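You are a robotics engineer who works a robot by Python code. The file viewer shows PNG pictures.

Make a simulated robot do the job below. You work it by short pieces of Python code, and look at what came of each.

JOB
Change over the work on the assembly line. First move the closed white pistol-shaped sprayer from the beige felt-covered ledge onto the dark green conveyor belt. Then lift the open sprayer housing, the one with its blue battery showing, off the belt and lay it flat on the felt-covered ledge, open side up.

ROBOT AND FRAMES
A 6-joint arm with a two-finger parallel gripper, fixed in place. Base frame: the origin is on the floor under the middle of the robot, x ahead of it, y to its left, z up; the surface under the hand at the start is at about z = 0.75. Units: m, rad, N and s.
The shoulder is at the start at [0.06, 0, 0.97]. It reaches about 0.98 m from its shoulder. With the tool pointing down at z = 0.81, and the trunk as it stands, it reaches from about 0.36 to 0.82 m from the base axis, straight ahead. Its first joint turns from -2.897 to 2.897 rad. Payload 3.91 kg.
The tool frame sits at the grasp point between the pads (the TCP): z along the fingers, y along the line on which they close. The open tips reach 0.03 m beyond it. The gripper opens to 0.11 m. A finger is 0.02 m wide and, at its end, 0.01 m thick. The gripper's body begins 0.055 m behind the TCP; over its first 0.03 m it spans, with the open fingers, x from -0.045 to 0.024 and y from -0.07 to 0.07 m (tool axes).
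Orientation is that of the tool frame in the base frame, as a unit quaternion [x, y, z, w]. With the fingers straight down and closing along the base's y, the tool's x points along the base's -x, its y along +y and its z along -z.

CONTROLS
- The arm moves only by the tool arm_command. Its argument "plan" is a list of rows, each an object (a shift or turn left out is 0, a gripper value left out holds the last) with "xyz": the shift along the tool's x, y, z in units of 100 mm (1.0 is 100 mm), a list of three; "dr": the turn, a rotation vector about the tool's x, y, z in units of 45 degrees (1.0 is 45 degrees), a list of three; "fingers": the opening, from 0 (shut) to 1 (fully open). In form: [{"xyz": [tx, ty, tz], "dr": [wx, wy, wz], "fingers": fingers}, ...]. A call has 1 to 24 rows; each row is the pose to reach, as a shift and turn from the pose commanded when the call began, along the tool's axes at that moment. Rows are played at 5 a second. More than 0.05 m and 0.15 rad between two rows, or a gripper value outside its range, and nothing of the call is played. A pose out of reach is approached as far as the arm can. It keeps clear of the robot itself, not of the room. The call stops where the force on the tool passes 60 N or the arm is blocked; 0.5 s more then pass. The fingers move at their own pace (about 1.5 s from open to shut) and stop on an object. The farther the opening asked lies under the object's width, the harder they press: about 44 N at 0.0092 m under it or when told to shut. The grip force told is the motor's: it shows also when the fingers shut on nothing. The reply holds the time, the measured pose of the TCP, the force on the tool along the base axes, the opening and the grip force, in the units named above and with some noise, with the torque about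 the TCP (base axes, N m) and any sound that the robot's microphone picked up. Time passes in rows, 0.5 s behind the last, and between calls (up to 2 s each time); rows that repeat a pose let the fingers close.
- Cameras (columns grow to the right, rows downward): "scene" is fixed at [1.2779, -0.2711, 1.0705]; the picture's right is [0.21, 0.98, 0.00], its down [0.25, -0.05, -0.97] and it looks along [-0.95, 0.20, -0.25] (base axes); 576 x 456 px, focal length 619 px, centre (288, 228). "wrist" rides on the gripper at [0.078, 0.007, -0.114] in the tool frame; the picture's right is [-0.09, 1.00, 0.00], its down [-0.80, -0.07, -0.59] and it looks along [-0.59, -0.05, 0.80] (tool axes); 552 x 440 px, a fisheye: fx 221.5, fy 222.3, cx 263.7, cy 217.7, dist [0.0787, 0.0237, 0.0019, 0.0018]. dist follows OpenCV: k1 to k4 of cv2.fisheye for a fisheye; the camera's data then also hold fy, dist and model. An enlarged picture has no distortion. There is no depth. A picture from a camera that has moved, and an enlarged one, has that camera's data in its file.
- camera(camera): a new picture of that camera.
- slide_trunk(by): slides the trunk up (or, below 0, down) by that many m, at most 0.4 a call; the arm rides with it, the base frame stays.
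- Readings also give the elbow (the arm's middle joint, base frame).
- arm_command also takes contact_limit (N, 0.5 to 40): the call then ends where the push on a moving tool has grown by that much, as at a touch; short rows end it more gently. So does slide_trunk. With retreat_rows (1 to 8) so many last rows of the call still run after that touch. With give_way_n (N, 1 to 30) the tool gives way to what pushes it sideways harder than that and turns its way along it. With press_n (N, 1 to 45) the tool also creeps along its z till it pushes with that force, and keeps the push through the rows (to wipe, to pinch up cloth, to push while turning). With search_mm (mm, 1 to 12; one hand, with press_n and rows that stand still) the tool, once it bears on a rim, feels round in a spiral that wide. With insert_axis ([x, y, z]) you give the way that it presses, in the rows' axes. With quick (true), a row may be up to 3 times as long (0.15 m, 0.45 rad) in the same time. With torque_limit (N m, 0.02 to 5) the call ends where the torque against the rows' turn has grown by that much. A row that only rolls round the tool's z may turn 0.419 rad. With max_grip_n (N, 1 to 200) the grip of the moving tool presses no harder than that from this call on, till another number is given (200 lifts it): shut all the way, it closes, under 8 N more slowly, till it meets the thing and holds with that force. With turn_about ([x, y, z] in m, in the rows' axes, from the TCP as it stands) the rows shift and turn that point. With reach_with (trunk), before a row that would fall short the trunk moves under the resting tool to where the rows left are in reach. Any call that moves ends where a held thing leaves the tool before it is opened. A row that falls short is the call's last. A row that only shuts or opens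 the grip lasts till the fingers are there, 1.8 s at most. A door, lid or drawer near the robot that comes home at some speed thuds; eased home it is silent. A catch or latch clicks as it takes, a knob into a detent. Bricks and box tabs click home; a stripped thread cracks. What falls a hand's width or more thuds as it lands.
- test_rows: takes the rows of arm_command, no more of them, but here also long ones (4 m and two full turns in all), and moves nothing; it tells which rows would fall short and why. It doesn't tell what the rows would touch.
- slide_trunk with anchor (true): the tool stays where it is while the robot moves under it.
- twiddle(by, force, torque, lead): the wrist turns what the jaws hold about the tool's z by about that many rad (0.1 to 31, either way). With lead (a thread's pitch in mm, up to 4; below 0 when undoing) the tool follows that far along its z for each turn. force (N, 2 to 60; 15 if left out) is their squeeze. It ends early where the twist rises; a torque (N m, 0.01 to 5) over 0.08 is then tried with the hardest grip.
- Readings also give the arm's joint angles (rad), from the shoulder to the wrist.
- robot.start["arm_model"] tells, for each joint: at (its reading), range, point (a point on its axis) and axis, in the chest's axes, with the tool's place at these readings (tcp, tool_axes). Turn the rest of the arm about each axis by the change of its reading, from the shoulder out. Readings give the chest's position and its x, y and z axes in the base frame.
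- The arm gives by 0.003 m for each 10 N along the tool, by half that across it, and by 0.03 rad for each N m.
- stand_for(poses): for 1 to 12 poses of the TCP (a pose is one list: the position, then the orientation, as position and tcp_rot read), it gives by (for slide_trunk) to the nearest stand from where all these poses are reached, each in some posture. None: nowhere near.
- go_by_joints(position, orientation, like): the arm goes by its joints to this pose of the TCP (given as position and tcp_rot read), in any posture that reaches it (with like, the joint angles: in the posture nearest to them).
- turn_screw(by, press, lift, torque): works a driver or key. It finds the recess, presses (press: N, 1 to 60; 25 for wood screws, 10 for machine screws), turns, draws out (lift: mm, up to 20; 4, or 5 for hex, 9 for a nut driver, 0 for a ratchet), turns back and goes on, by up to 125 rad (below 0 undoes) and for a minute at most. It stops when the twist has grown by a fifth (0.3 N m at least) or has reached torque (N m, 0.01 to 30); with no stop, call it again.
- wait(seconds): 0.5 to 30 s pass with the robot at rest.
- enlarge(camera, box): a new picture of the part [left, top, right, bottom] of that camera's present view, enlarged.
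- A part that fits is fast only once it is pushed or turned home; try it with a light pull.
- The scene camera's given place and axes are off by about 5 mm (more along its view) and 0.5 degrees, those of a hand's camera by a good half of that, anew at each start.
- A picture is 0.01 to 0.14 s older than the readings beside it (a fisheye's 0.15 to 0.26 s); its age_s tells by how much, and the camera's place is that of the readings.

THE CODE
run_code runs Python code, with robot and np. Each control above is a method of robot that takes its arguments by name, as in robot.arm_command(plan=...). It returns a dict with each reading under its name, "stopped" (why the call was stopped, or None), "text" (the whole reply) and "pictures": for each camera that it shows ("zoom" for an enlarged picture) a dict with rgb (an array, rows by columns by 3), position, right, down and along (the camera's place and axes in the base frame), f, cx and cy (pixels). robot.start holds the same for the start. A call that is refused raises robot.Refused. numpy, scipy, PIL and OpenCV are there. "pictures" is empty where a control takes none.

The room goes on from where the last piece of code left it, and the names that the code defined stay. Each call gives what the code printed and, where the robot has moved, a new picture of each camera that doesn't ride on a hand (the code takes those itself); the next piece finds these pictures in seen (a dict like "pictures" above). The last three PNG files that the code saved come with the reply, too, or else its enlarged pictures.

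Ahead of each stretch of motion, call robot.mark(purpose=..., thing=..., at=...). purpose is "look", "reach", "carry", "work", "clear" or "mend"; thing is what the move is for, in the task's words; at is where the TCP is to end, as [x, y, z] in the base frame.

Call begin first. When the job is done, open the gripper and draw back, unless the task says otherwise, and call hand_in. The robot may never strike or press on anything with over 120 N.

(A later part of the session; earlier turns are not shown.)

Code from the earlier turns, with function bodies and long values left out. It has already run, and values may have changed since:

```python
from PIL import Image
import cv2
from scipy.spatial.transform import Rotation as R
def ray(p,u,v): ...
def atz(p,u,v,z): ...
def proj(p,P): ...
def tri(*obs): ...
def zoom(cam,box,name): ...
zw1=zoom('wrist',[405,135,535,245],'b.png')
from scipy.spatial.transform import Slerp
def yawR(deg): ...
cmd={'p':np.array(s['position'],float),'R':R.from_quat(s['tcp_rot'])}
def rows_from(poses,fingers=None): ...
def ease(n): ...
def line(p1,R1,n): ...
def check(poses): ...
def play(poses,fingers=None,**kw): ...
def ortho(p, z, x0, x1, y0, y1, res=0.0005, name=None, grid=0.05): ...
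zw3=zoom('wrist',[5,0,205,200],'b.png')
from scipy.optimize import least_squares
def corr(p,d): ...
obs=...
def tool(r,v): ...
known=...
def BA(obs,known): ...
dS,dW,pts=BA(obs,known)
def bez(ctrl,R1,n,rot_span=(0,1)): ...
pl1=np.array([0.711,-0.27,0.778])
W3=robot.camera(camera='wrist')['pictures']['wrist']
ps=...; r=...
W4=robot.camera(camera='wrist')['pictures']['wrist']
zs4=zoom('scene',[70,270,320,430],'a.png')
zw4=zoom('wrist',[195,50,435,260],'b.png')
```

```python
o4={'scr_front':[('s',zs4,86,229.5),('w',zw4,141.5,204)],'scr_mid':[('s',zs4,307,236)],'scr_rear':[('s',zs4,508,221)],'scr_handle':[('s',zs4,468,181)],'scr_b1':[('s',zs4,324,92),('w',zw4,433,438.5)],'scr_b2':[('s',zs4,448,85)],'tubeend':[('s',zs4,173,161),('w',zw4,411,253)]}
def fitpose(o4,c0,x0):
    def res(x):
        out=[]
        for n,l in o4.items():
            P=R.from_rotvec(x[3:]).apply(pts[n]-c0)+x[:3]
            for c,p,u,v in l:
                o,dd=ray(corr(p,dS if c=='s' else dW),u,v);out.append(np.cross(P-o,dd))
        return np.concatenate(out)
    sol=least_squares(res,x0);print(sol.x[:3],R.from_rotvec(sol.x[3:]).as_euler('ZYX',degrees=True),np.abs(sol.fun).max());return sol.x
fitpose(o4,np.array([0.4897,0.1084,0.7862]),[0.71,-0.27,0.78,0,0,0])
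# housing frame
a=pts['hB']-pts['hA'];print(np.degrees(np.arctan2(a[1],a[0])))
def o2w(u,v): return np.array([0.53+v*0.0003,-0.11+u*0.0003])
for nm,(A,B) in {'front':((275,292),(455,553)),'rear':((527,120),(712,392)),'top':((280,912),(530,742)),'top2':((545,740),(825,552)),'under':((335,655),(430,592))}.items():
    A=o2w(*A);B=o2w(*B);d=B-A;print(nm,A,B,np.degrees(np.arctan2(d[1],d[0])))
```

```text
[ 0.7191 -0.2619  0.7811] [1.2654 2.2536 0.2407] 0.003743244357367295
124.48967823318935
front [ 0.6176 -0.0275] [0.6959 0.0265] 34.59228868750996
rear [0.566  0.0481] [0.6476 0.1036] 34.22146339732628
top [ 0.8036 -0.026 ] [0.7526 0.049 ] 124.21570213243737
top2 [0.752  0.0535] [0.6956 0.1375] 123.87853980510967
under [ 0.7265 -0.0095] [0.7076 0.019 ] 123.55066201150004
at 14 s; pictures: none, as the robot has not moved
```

```python
p0=cmd['p'].copy()
g2=np.array([0.6606,0.0579,0.778])
pre=np.array([g2[0],g2[1],0.855])
ps=bez([p0+[0,0,0.09],[0.69,-0.15,0.91],[g2[0],g2[1]-0.02,0.91],pre],yawR(34.2),16,(0.1,0.95))
print(check(ps),[np.round(p-p0,4) for p,_ in ps[:5]])
f=[0,0]+list(np.linspace(0.12,1,9))+[1]*5
t=robot.test_rows(plan=rows_from(ps+[(g2,yawR(34.2))]));print(t['text'])
if 'every row' in t['text']:
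    robot.mark(purpose='reach',thing='open sprayer housing',at=g2.tolist())
    r=play(ps,f)
    r5=r
    W5=robot.camera(camera='wrist')['pictures']['wrist']
    Image.fromarray(W5['rgb']).resize((1104,880),Image.LANCZOS).save('w1.png')
    zs5=zoom('scene',[70,270,320,430],'a.png')
    zw5=zoom('wrist',[130,50,380,260],'b.png')
```

```text
(np.float64(0.0376689092060439), 0.10657161698562986) [array([-0.    ,  0.0001,  0.0037]), array([-0.0002,  0.0014,  0.0146]), array([-0.0013,  0.0074,  0.0313]), array([-0.0041,  0.023 ,  0.0491]), array([-0.0085,  0.0484,  0.0629])]
every row is in reach
t: 17.7
position: [0.6626, 0.0594, 0.8504]
tcp_rot: [-0.292, 0.956, -0.003, 0.002]
contact_force: [-0.7, 0.2, 0.3]
wrist_torque: [0.02, 0.04, 0.03]
width: 0.1101
finger_force: 0.0
joint angles: [-0.101, 0.703, 0.0, 1.522, -0.005, 0.909, -0.49]
elbow: [0.3479, 0.0283, 1.2513]
joints allow a turn about the tool's z of: [3.491, -2.443]
trunk travel left (down, up): [-0.395, 0.215]
chest position: [-0.0008, -0.0002, 0.97]
chest axes: [[1.0, 0.0, -0.0003], [0.0, 1.0, -0.0001], [0.0003, 0.0001, 1.0]]
at 18 s; pictures: scene, w1.png, a.png, b.png
```

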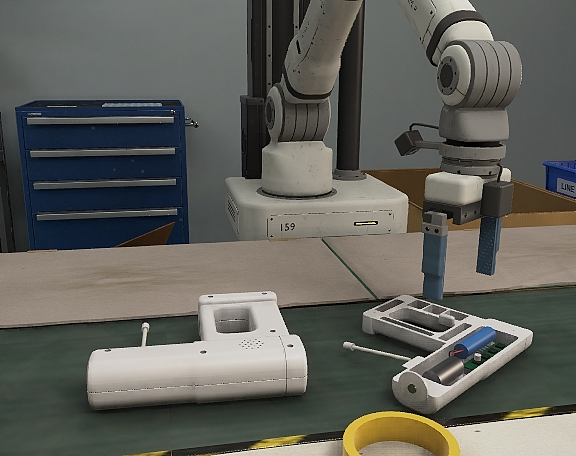

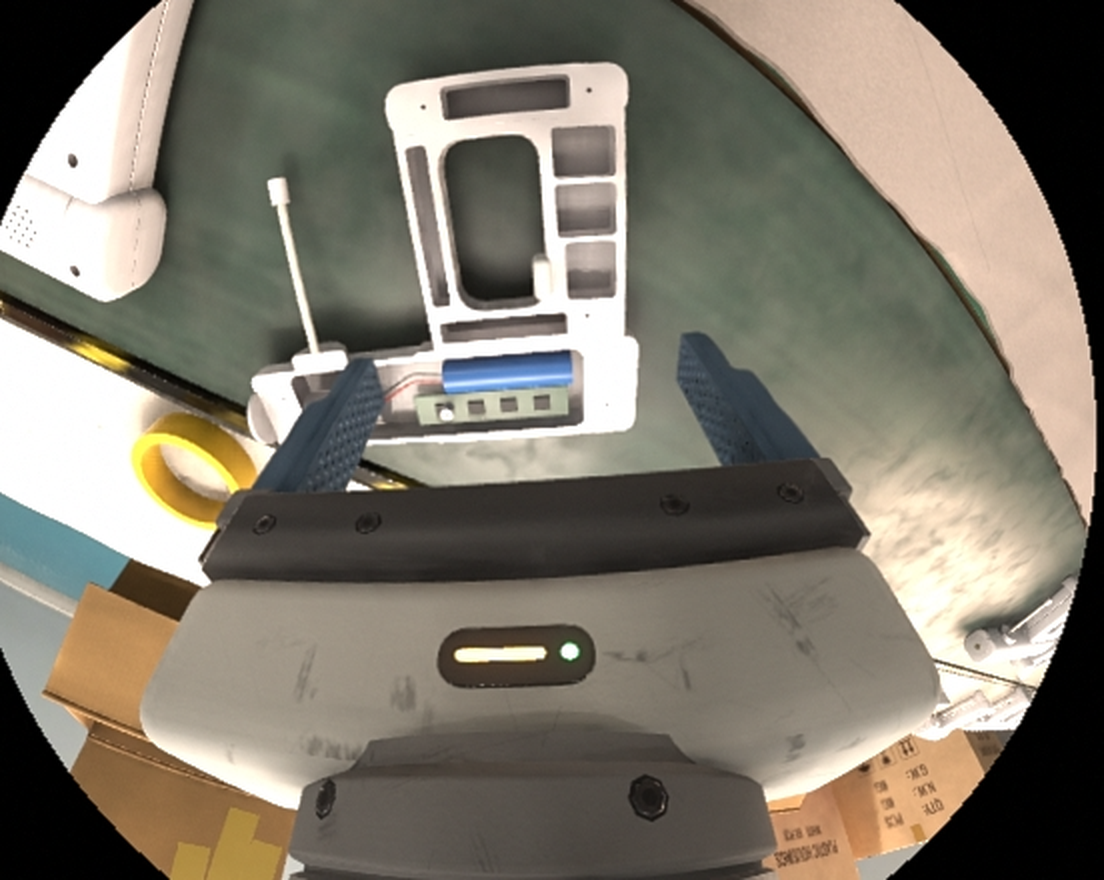

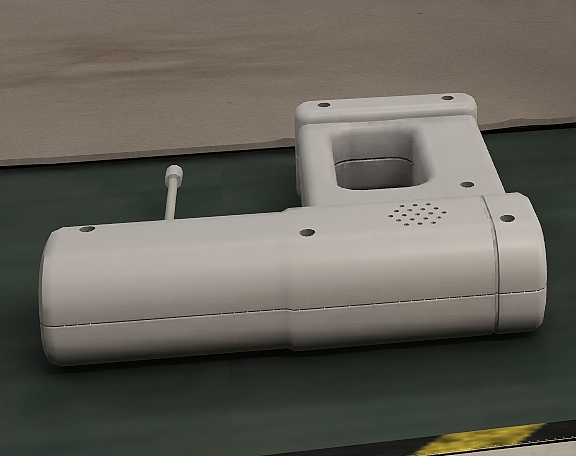

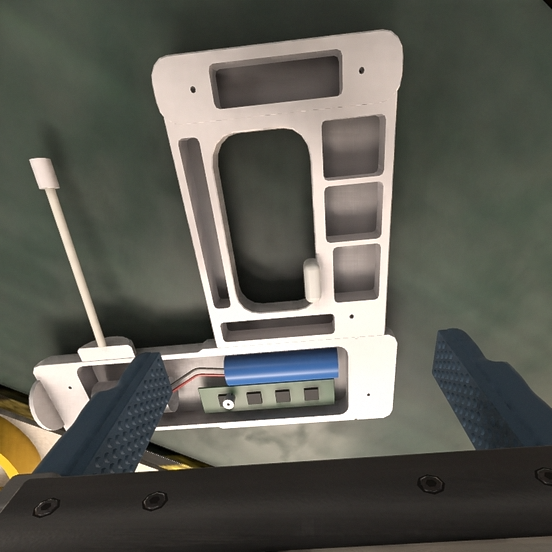

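```python
cmd['p']=np.array(r5['position'],float);cmd['R']=R.from_quat(r5['tcp_rot'])
obs['hA'].append(('w',zw5,193,89.5));obs['hB'].append(('w',zw5,361,70.5));obs['hC'].append(('w',zw5,351.5,316.5));obs['hD'].append(('w',zw5,368.5,395));obs['hbtn'].append(('w',zw5,228.5,404.5));obs['htube'].append(('w',zw5,44,174))
obs['hE']=[('w',zw3,90,299),('w',zw5,71,388)]
obs.pop('sp2')
dS,dW,pts=BA(obs,known)
o5={'scr_front':[('s',zs5,87,228.5)],'scr_mid':[('s',zs5,307,232.5)],'scr_rear':[('s',zs5,507,218)],'scr_handle':[('s',zs5,467,184.5)],'scr_b1':[('s',zs5,324,104.5)],'scr_b2':[('s',zs5,447,98)],'tubeend':[('s',zs5,174,174)]}
fitpose(o5,np.array([0.4897,0.1084,0.7862]),[0.71,-0.27,0.78,0,0,0])
im=ortho(corr(zw5,dW),pts['hC'][2],0.53,0.83,-0.11,0.17,0.0003,None,0.02)
def w2o(P): return (int(round((P[1]+0.11)/0.0003)),int(round((P[0]-0.53)/0.0003)))
for sg in (-1,1):
    Q=[g2+yawR(34.2).apply([a,sg*b,0]) for a,b in((-.01,.055),(.01,.055),(.01,.068),(-.01,.068))]
    cv2.polylines(im,[np.array([w2o(q) for q in Q])],True,(255,0,0),2)
Image.fromarray(im).save('b.png')
```

```text
cost 11.17702191703877 scene [-0.0033  0.0025 -0.0009 -0.0084 -0.0031 -0.0083] wrist [-0.0041  0.0009  0.001  -0.005   0.0065  0.    ]
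scr_front [0.4787 0.0385 0.8004]
scr_mid [0.5031 0.1291 0.8015]
scr_rear [0.5073 0.2149 0.8016]
scr_handle [0.457  0.2081 0.7953]
scr_b1 [0.357  0.1522 0.8008]
scr_b2 [0.3602 0.2169 0.8007]
nozzle [0.4874 0.0187 0.7755]
tubeend [0.3744 0.0735 0.7765]
sp1 [0.3522 0.0874 0.7488]
sp3 [0.3445 0.1215 0.7491]
hA [ 0.6059 -0.0222  0.7679]
hB [0.5696 0.0311 0.7675]
hC [0.6516 0.082  0.768 ]
hD [0.6864 0.1189 0.7672]
hbtn [0.735  0.047  0.7679]
htube [ 0.6666 -0.0737  0.7566]
hE [ 0.7672 -0.0387  0.7708]
[ 0.7096 -0.2617  0.7776] [ 1.1132  0.092  -0.1411] 0.0004653646990361443
at 18 s; pictures: b.png
```

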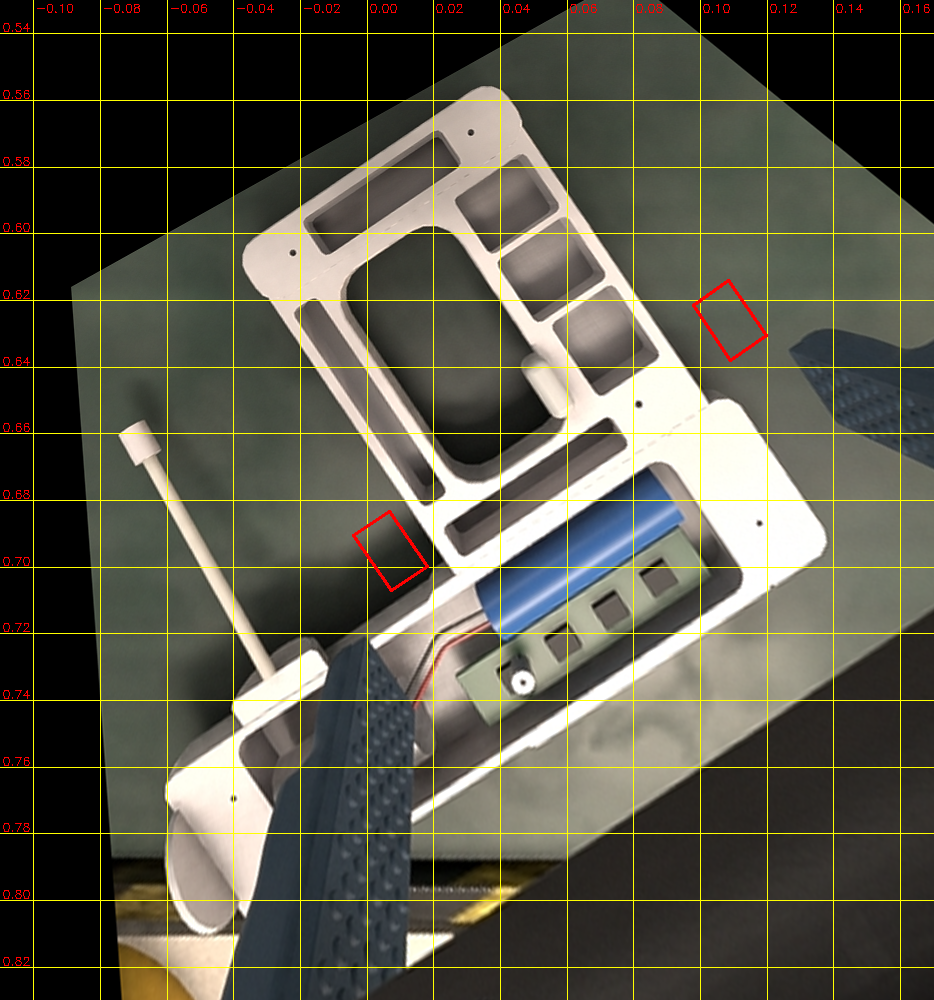

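```python
g2=np.array([0.6617,0.0562,0.7765])
robot.mark(purpose='reach',thing='open sprayer housing',at=g2.tolist())
r=play(line(g2,yawR(34.2),7),1.0)
if not r['stopped'] and np.linalg.norm(r['contact_force'])<4:
    r=play([(g2,yawR(34.2))]*2,0.0)
r6=r
W6=robot.camera(camera='wrist')['pictures']['wrist']
Image.fromarray(W6['rgb']).resize((1104,880),Image.LANCZOS).save('w1.png')
zs6=zoom('scene',[335,275,540,430],'a.png')
```

```text
t: 19.4
position: [0.6609, 0.0556, 0.7722]
tcp_rot: [-0.293, 0.956, 0.0, -0.002]
contact_force: [1.0, -0.2, 0.3]
wrist_torque: [-0.02, 0.01, 0.0]
width: 0.1101
finger_force: 0.0
joint angles: [-0.093, 0.817, 0.0, 1.546, -0.002, 0.78, -0.501]
elbow: [0.377, 0.0311, 1.2148]
joints allow a turn about the tool's z of: [3.491, -2.443]
trunk travel left (down, up): [-0.395, 0.215]
chest position: [-0.0008, -0.0003, 0.97]
chest axes: [[1.0, 0.0, -0.0002], [0.0, 1.0, 0.0], [0.0002, 0.0, 1.0]]
t: 20.7
position: [0.6618, 0.0559, 0.7739]
tcp_rot: [-0.296, 0.955, 0.002, 0.001]
contact_force: [0.6, -1.7, 0.5]
mean force: [-0.11, -0.03, 0.63]
wrist_torque: [-0.24, -0.21, -0.05]
width: 0.092
finger_force: 43.5
joint angles: [-0.091, 0.815, 0.0, 1.55, 0.005, 0.778, -0.515]
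elbow: [0.3753, 0.0281, 1.2184]
joints allow a turn about the tool's z of: [3.491, -2.443]
trunk travel left (down, up): [-0.395, 0.215]
chest position: [-0.0009, -0.0003, 0.97]
chest axes: [[1.0, 0.0, -0.0001], [0.0, 1.0, 0.0], [0.0001, 0.0, 1.0]]
at 21 s; pictures: scene, w1.png, a.png
```

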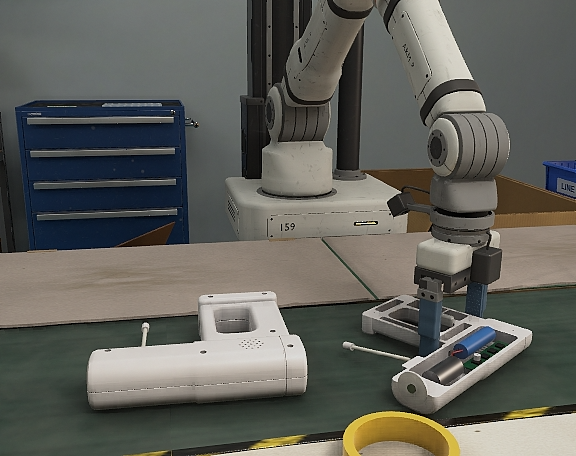

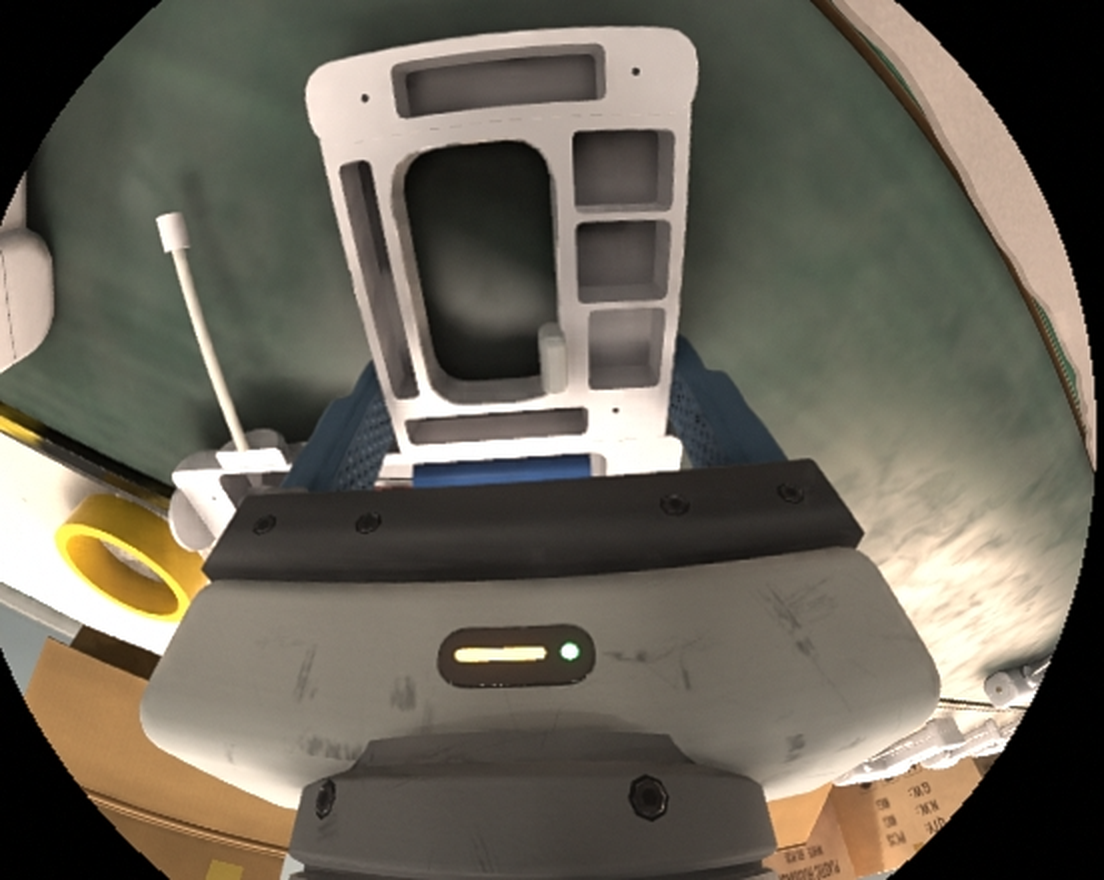

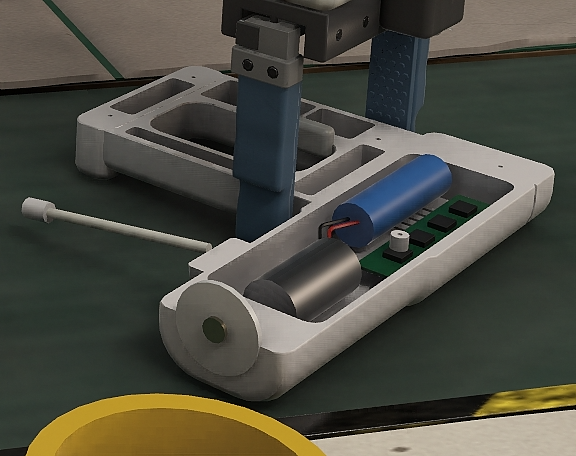

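```python
pl2=np.array([0.378,0.21,0.785])
for uv in [(23,362),(186,10),(551,332),(300,343)]: print(atz(corr(zw1,dW),*uv,0.75))
robot.mark(purpose='carry',thing='open sprayer housing',at=[0.378,0.21,0.783])
r=play(bez([g2+[0,0,0.035],g2+[-0.008,0.005,0.05]],yawR(34.2),6))
W7=robot.camera(camera='wrist')['pictures']['wrist']
Image.fromarray(W7['rgb']).resize((1104,880),Image.LANCZOS).save('w1.png')
ps=bez([[0.58,0.10,0.845],[pl2[0],pl2[1],0.85],[pl2[0],pl2[1],0.80]],yawR(0),20,(0,0.92))
print(check(ps),robot.test_rows(plan=rows_from(ps+[(pl2-[0,0,0.008],yawR(0))]))['text'])
print([round(p[2],3) for p,_ in ps])
```

```text
[0.5075 0.0132 0.75  ]
[0.2008 0.0128 0.75  ]
[0.5162 0.5643 0.75  ]
[0.5076 0.3049 0.75  ]
t: 22.3
position: [0.6527, 0.0607, 0.8267]
tcp_rot: [-0.297, 0.955, 0.002, -0.001]
contact_force: [0.0, -0.2, -1.6]
wrist_torque: [0.01, 0.04, -0.01]
width: 0.092
finger_force: 44.0
joint angles: [-0.099, 0.719, 0.0, 1.569, 0.007, 0.855, -0.506]
elbow: [0.3511, 0.0283, 1.2458]
joints allow a turn about the tool's z of: [3.491, -2.443]
trunk travel left (down, up): [-0.395, 0.215]
chest position: [-0.0007, -0.0002, 0.9699]
chest axes: [[1.0, 0.0, -0.0003], [0.0, 1.0, -0.0001], [0.0003, 0.0001, 1.0]]
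(np.float64(0.025601421414963754), 0.050747901938229) every row is in reach
[np.float64(0.827), np.float64(0.828), np.float64(0.83), np.float64(0.832), np.float64(0.834), np.float64(0.836), np.float64(0.837), np.float64(0.839), np.float64(0.839), np.float64(0.84), np.float64(0.839), np.float64(0.837), np.float64(0.835), np.float64(0.832), np.float64(0.827), np.float64(0.822), np.float64(0.815), np.float64(0.808), np.float64(0.802), np.float64(0.8)]
at 22 s; pictures: scene, w1.png
```

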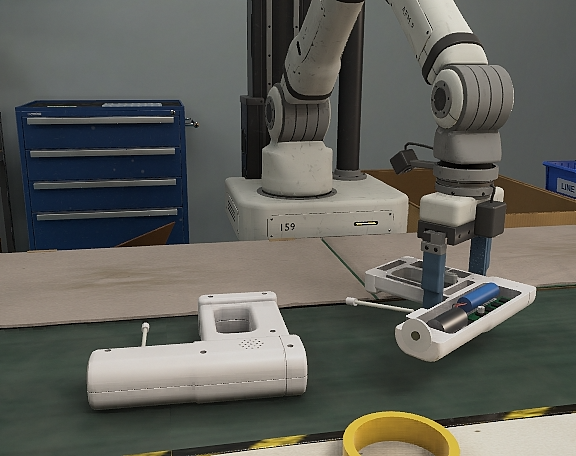

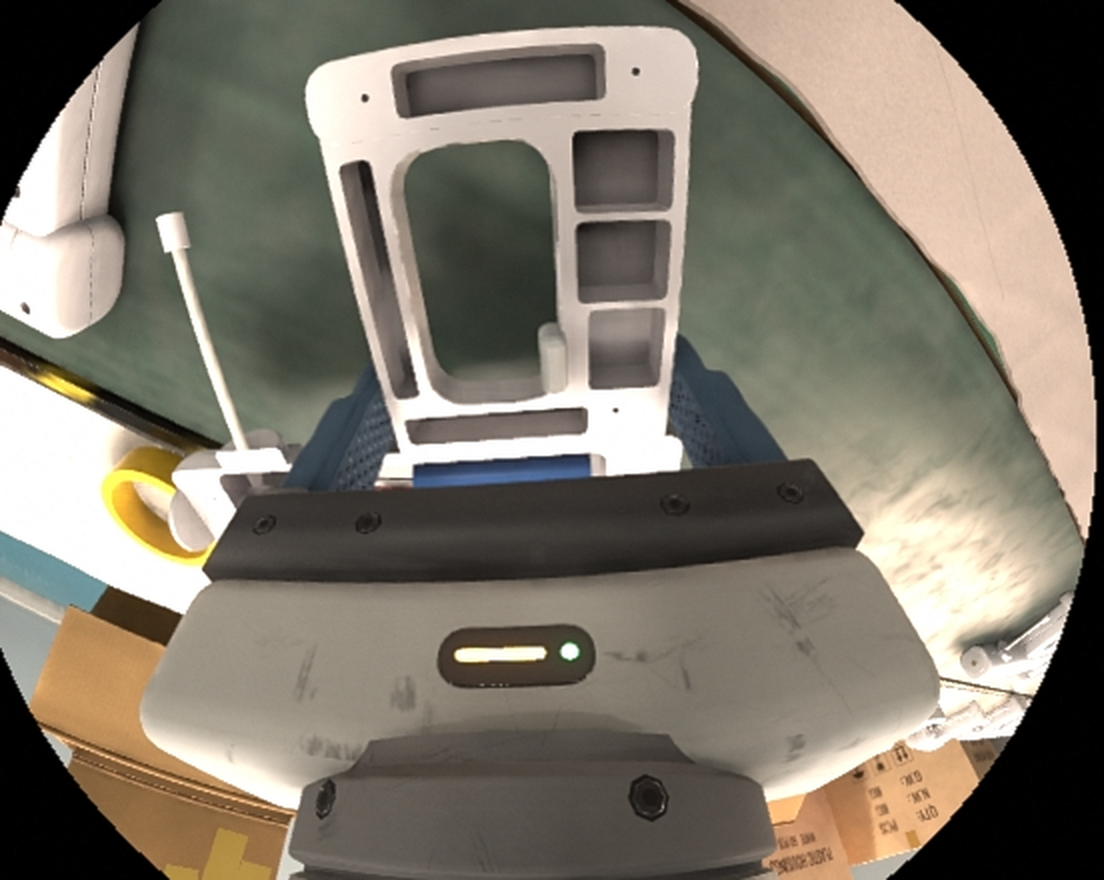

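```python
r=play(ps,0.0)
if not r['stopped']:
    ps=[(np.array([pl2[0],pl2[1],z]),yawR(0)) for z in np.arange(0.7975,0.7749,-0.0025)]
    r=play(ps,0.0,contact_limit=3)
W8=robot.camera(camera='wrist')['pictures']['wrist']
Image.fromarray(W8['rgb']).resize((1104,880),Image.LANCZOS).save('w1.png')
zs8=zoom('scene',[345,190,535,310],'a.png')
```

```text
t: 26.6
position: [0.3761, 0.2097, 0.7997]
tcp_rot: [-0.002, 1.0, 0.002, -0.002]
contact_force: [-0.1, -0.5, -2.7]
wrist_torque: [0.09, 0.02, 0.0]
width: 0.092
finger_force: 43.8
joint angles: [-0.583, 0.394, 0.0, 2.311, 0.016, 0.438, 0.564]
elbow: [0.2192, 0.1022, 1.328]
joints allow a turn about the tool's z of: [2.443, -3.491]
trunk travel left (down, up): [-0.395, 0.215]
chest position: [-0.0008, -0.0002, 0.9699]
chest axes: [[1.0, 0.0, -0.0002], [0.0, 1.0, -0.0001], [0.0002, 0.0001, 1.0]]
t: 28.9
position: [0.3761, 0.2093, 0.783]
tcp_rot: [-0.002, 1.0, 0.002, -0.002]
contact_force: [-0.6, 0.0, -1.6]
wrist_torque: [0.06, -0.01, 0.01]
width: 0.092
finger_force: 43.3
joint angles: [-0.581, 0.438, 0.0, 2.313, 0.01, 0.391, 0.565]
elbow: [0.2282, 0.1086, 1.3165]
joints allow a turn about the tool's z of: [2.443, -3.491]
trunk travel left (down, up): [-0.395, 0.215]
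chest position: [-0.0008, -0.0002, 0.9699]
chest axes: [[1.0, 0.0, -0.0002], [0.0, 1.0, -0.0001], [0.0002, 0.0001, 1.0]]
stopped in row 9: the force on the tool changed by as much as was asked; the commanded pose now lies on the row's line, as far along as the tool got
at 29 s; pictures: scene, w1.png, a.png
```

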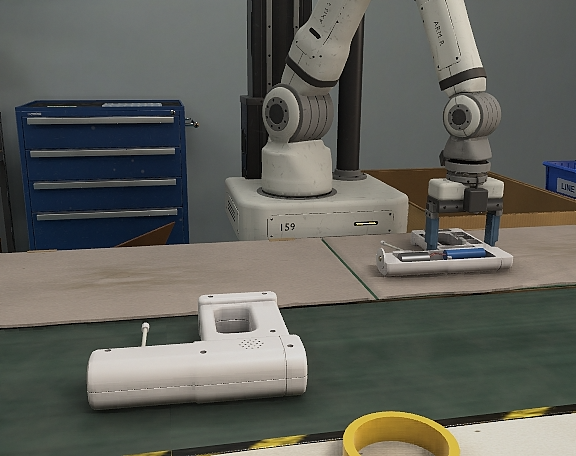

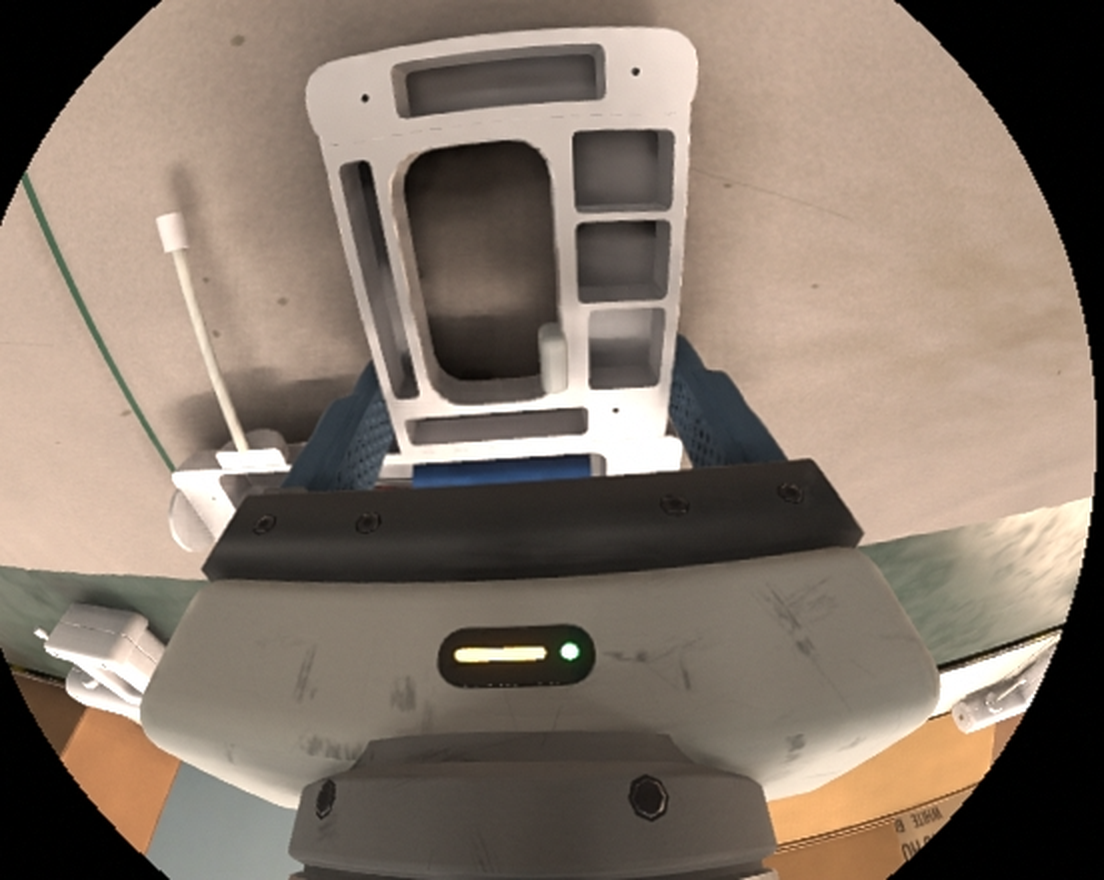

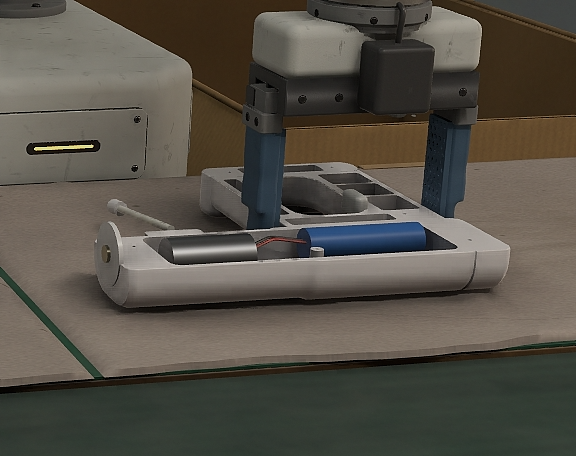

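```python
up=cmd['p']+[0,0,0.14]
robot.mark(purpose='clear',thing='open sprayer housing',at=up.tolist())
ps=[(cmd['p'].copy(),cmd['R'])]+line(up,cmd['R'],9)
r=play(ps,1.0)
W9=robot.camera(camera='wrist')['pictures']['wrist']
zw9=zoom('wrist',[150,50,370,220],'b.png')
zs9=zoom('scene',[345,190,535,310],'a.png')
ortho(corr(W9,dW),0.76,0.15,0.6,-0.05,0.4,0.0006,'c.png',0.05);
```

```text
t: 31.8
position: [0.3782, 0.2066, 0.9225]
tcp_rot: [-0.002, 1.0, 0.002, -0.002]
contact_force: [-0.3, -0.2, 0.3]
wrist_torque: [0.01, -0.05, 0.03]
width: 0.11
finger_force: 0.1
joint angles: [-0.574, 0.131, 0.0, 2.218, 0.007, 0.794, 0.564]
elbow: [0.135, 0.0479, 1.3593]
joints allow a turn about the tool's z of: [2.443, -3.491]
trunk travel left (down, up): [-0.395, 0.215]
chest position: [-0.001, -0.0003, 0.97]
chest axes: [[1.0, 0.0, 0.0], [0.0, 1.0, 0.0], [0.0, 0.0, 1.0]]
at 32 s; pictures: scene, b.png, a.png, c.png
```

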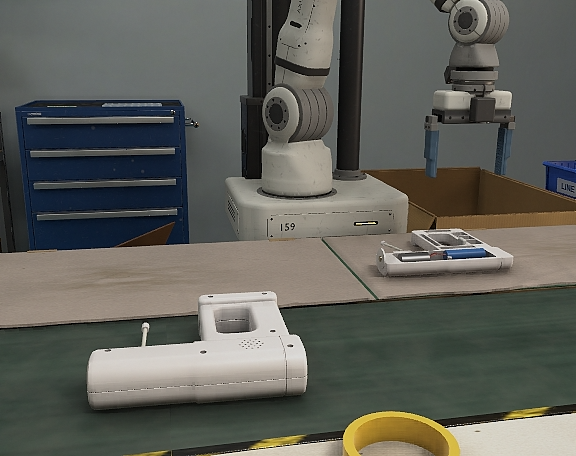

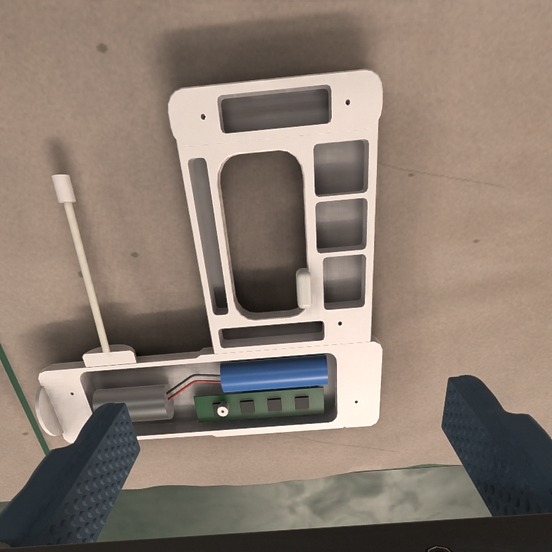

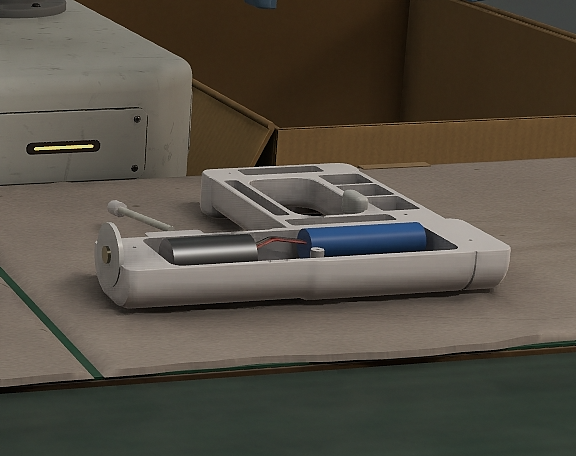

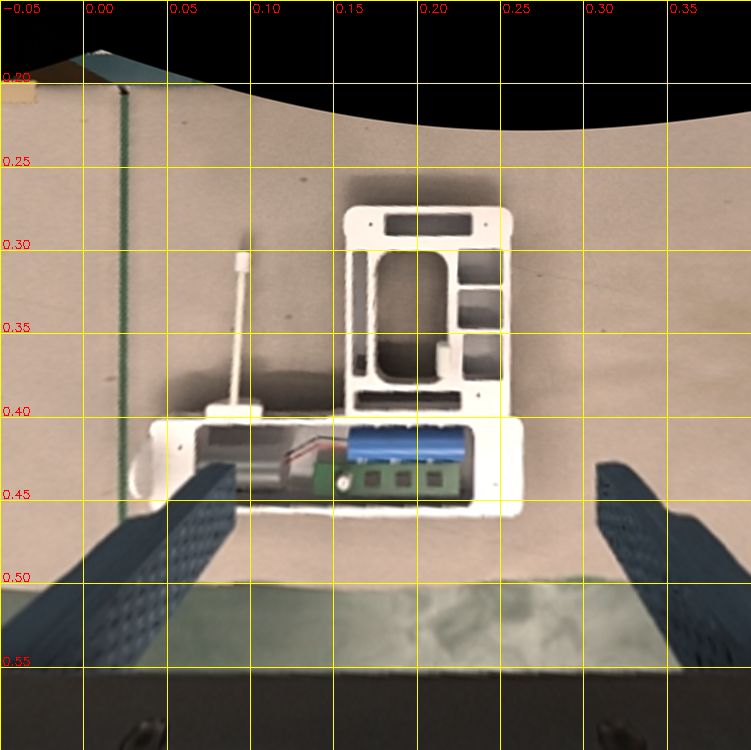

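Request:
hand_in()

```text
Handed in.
```

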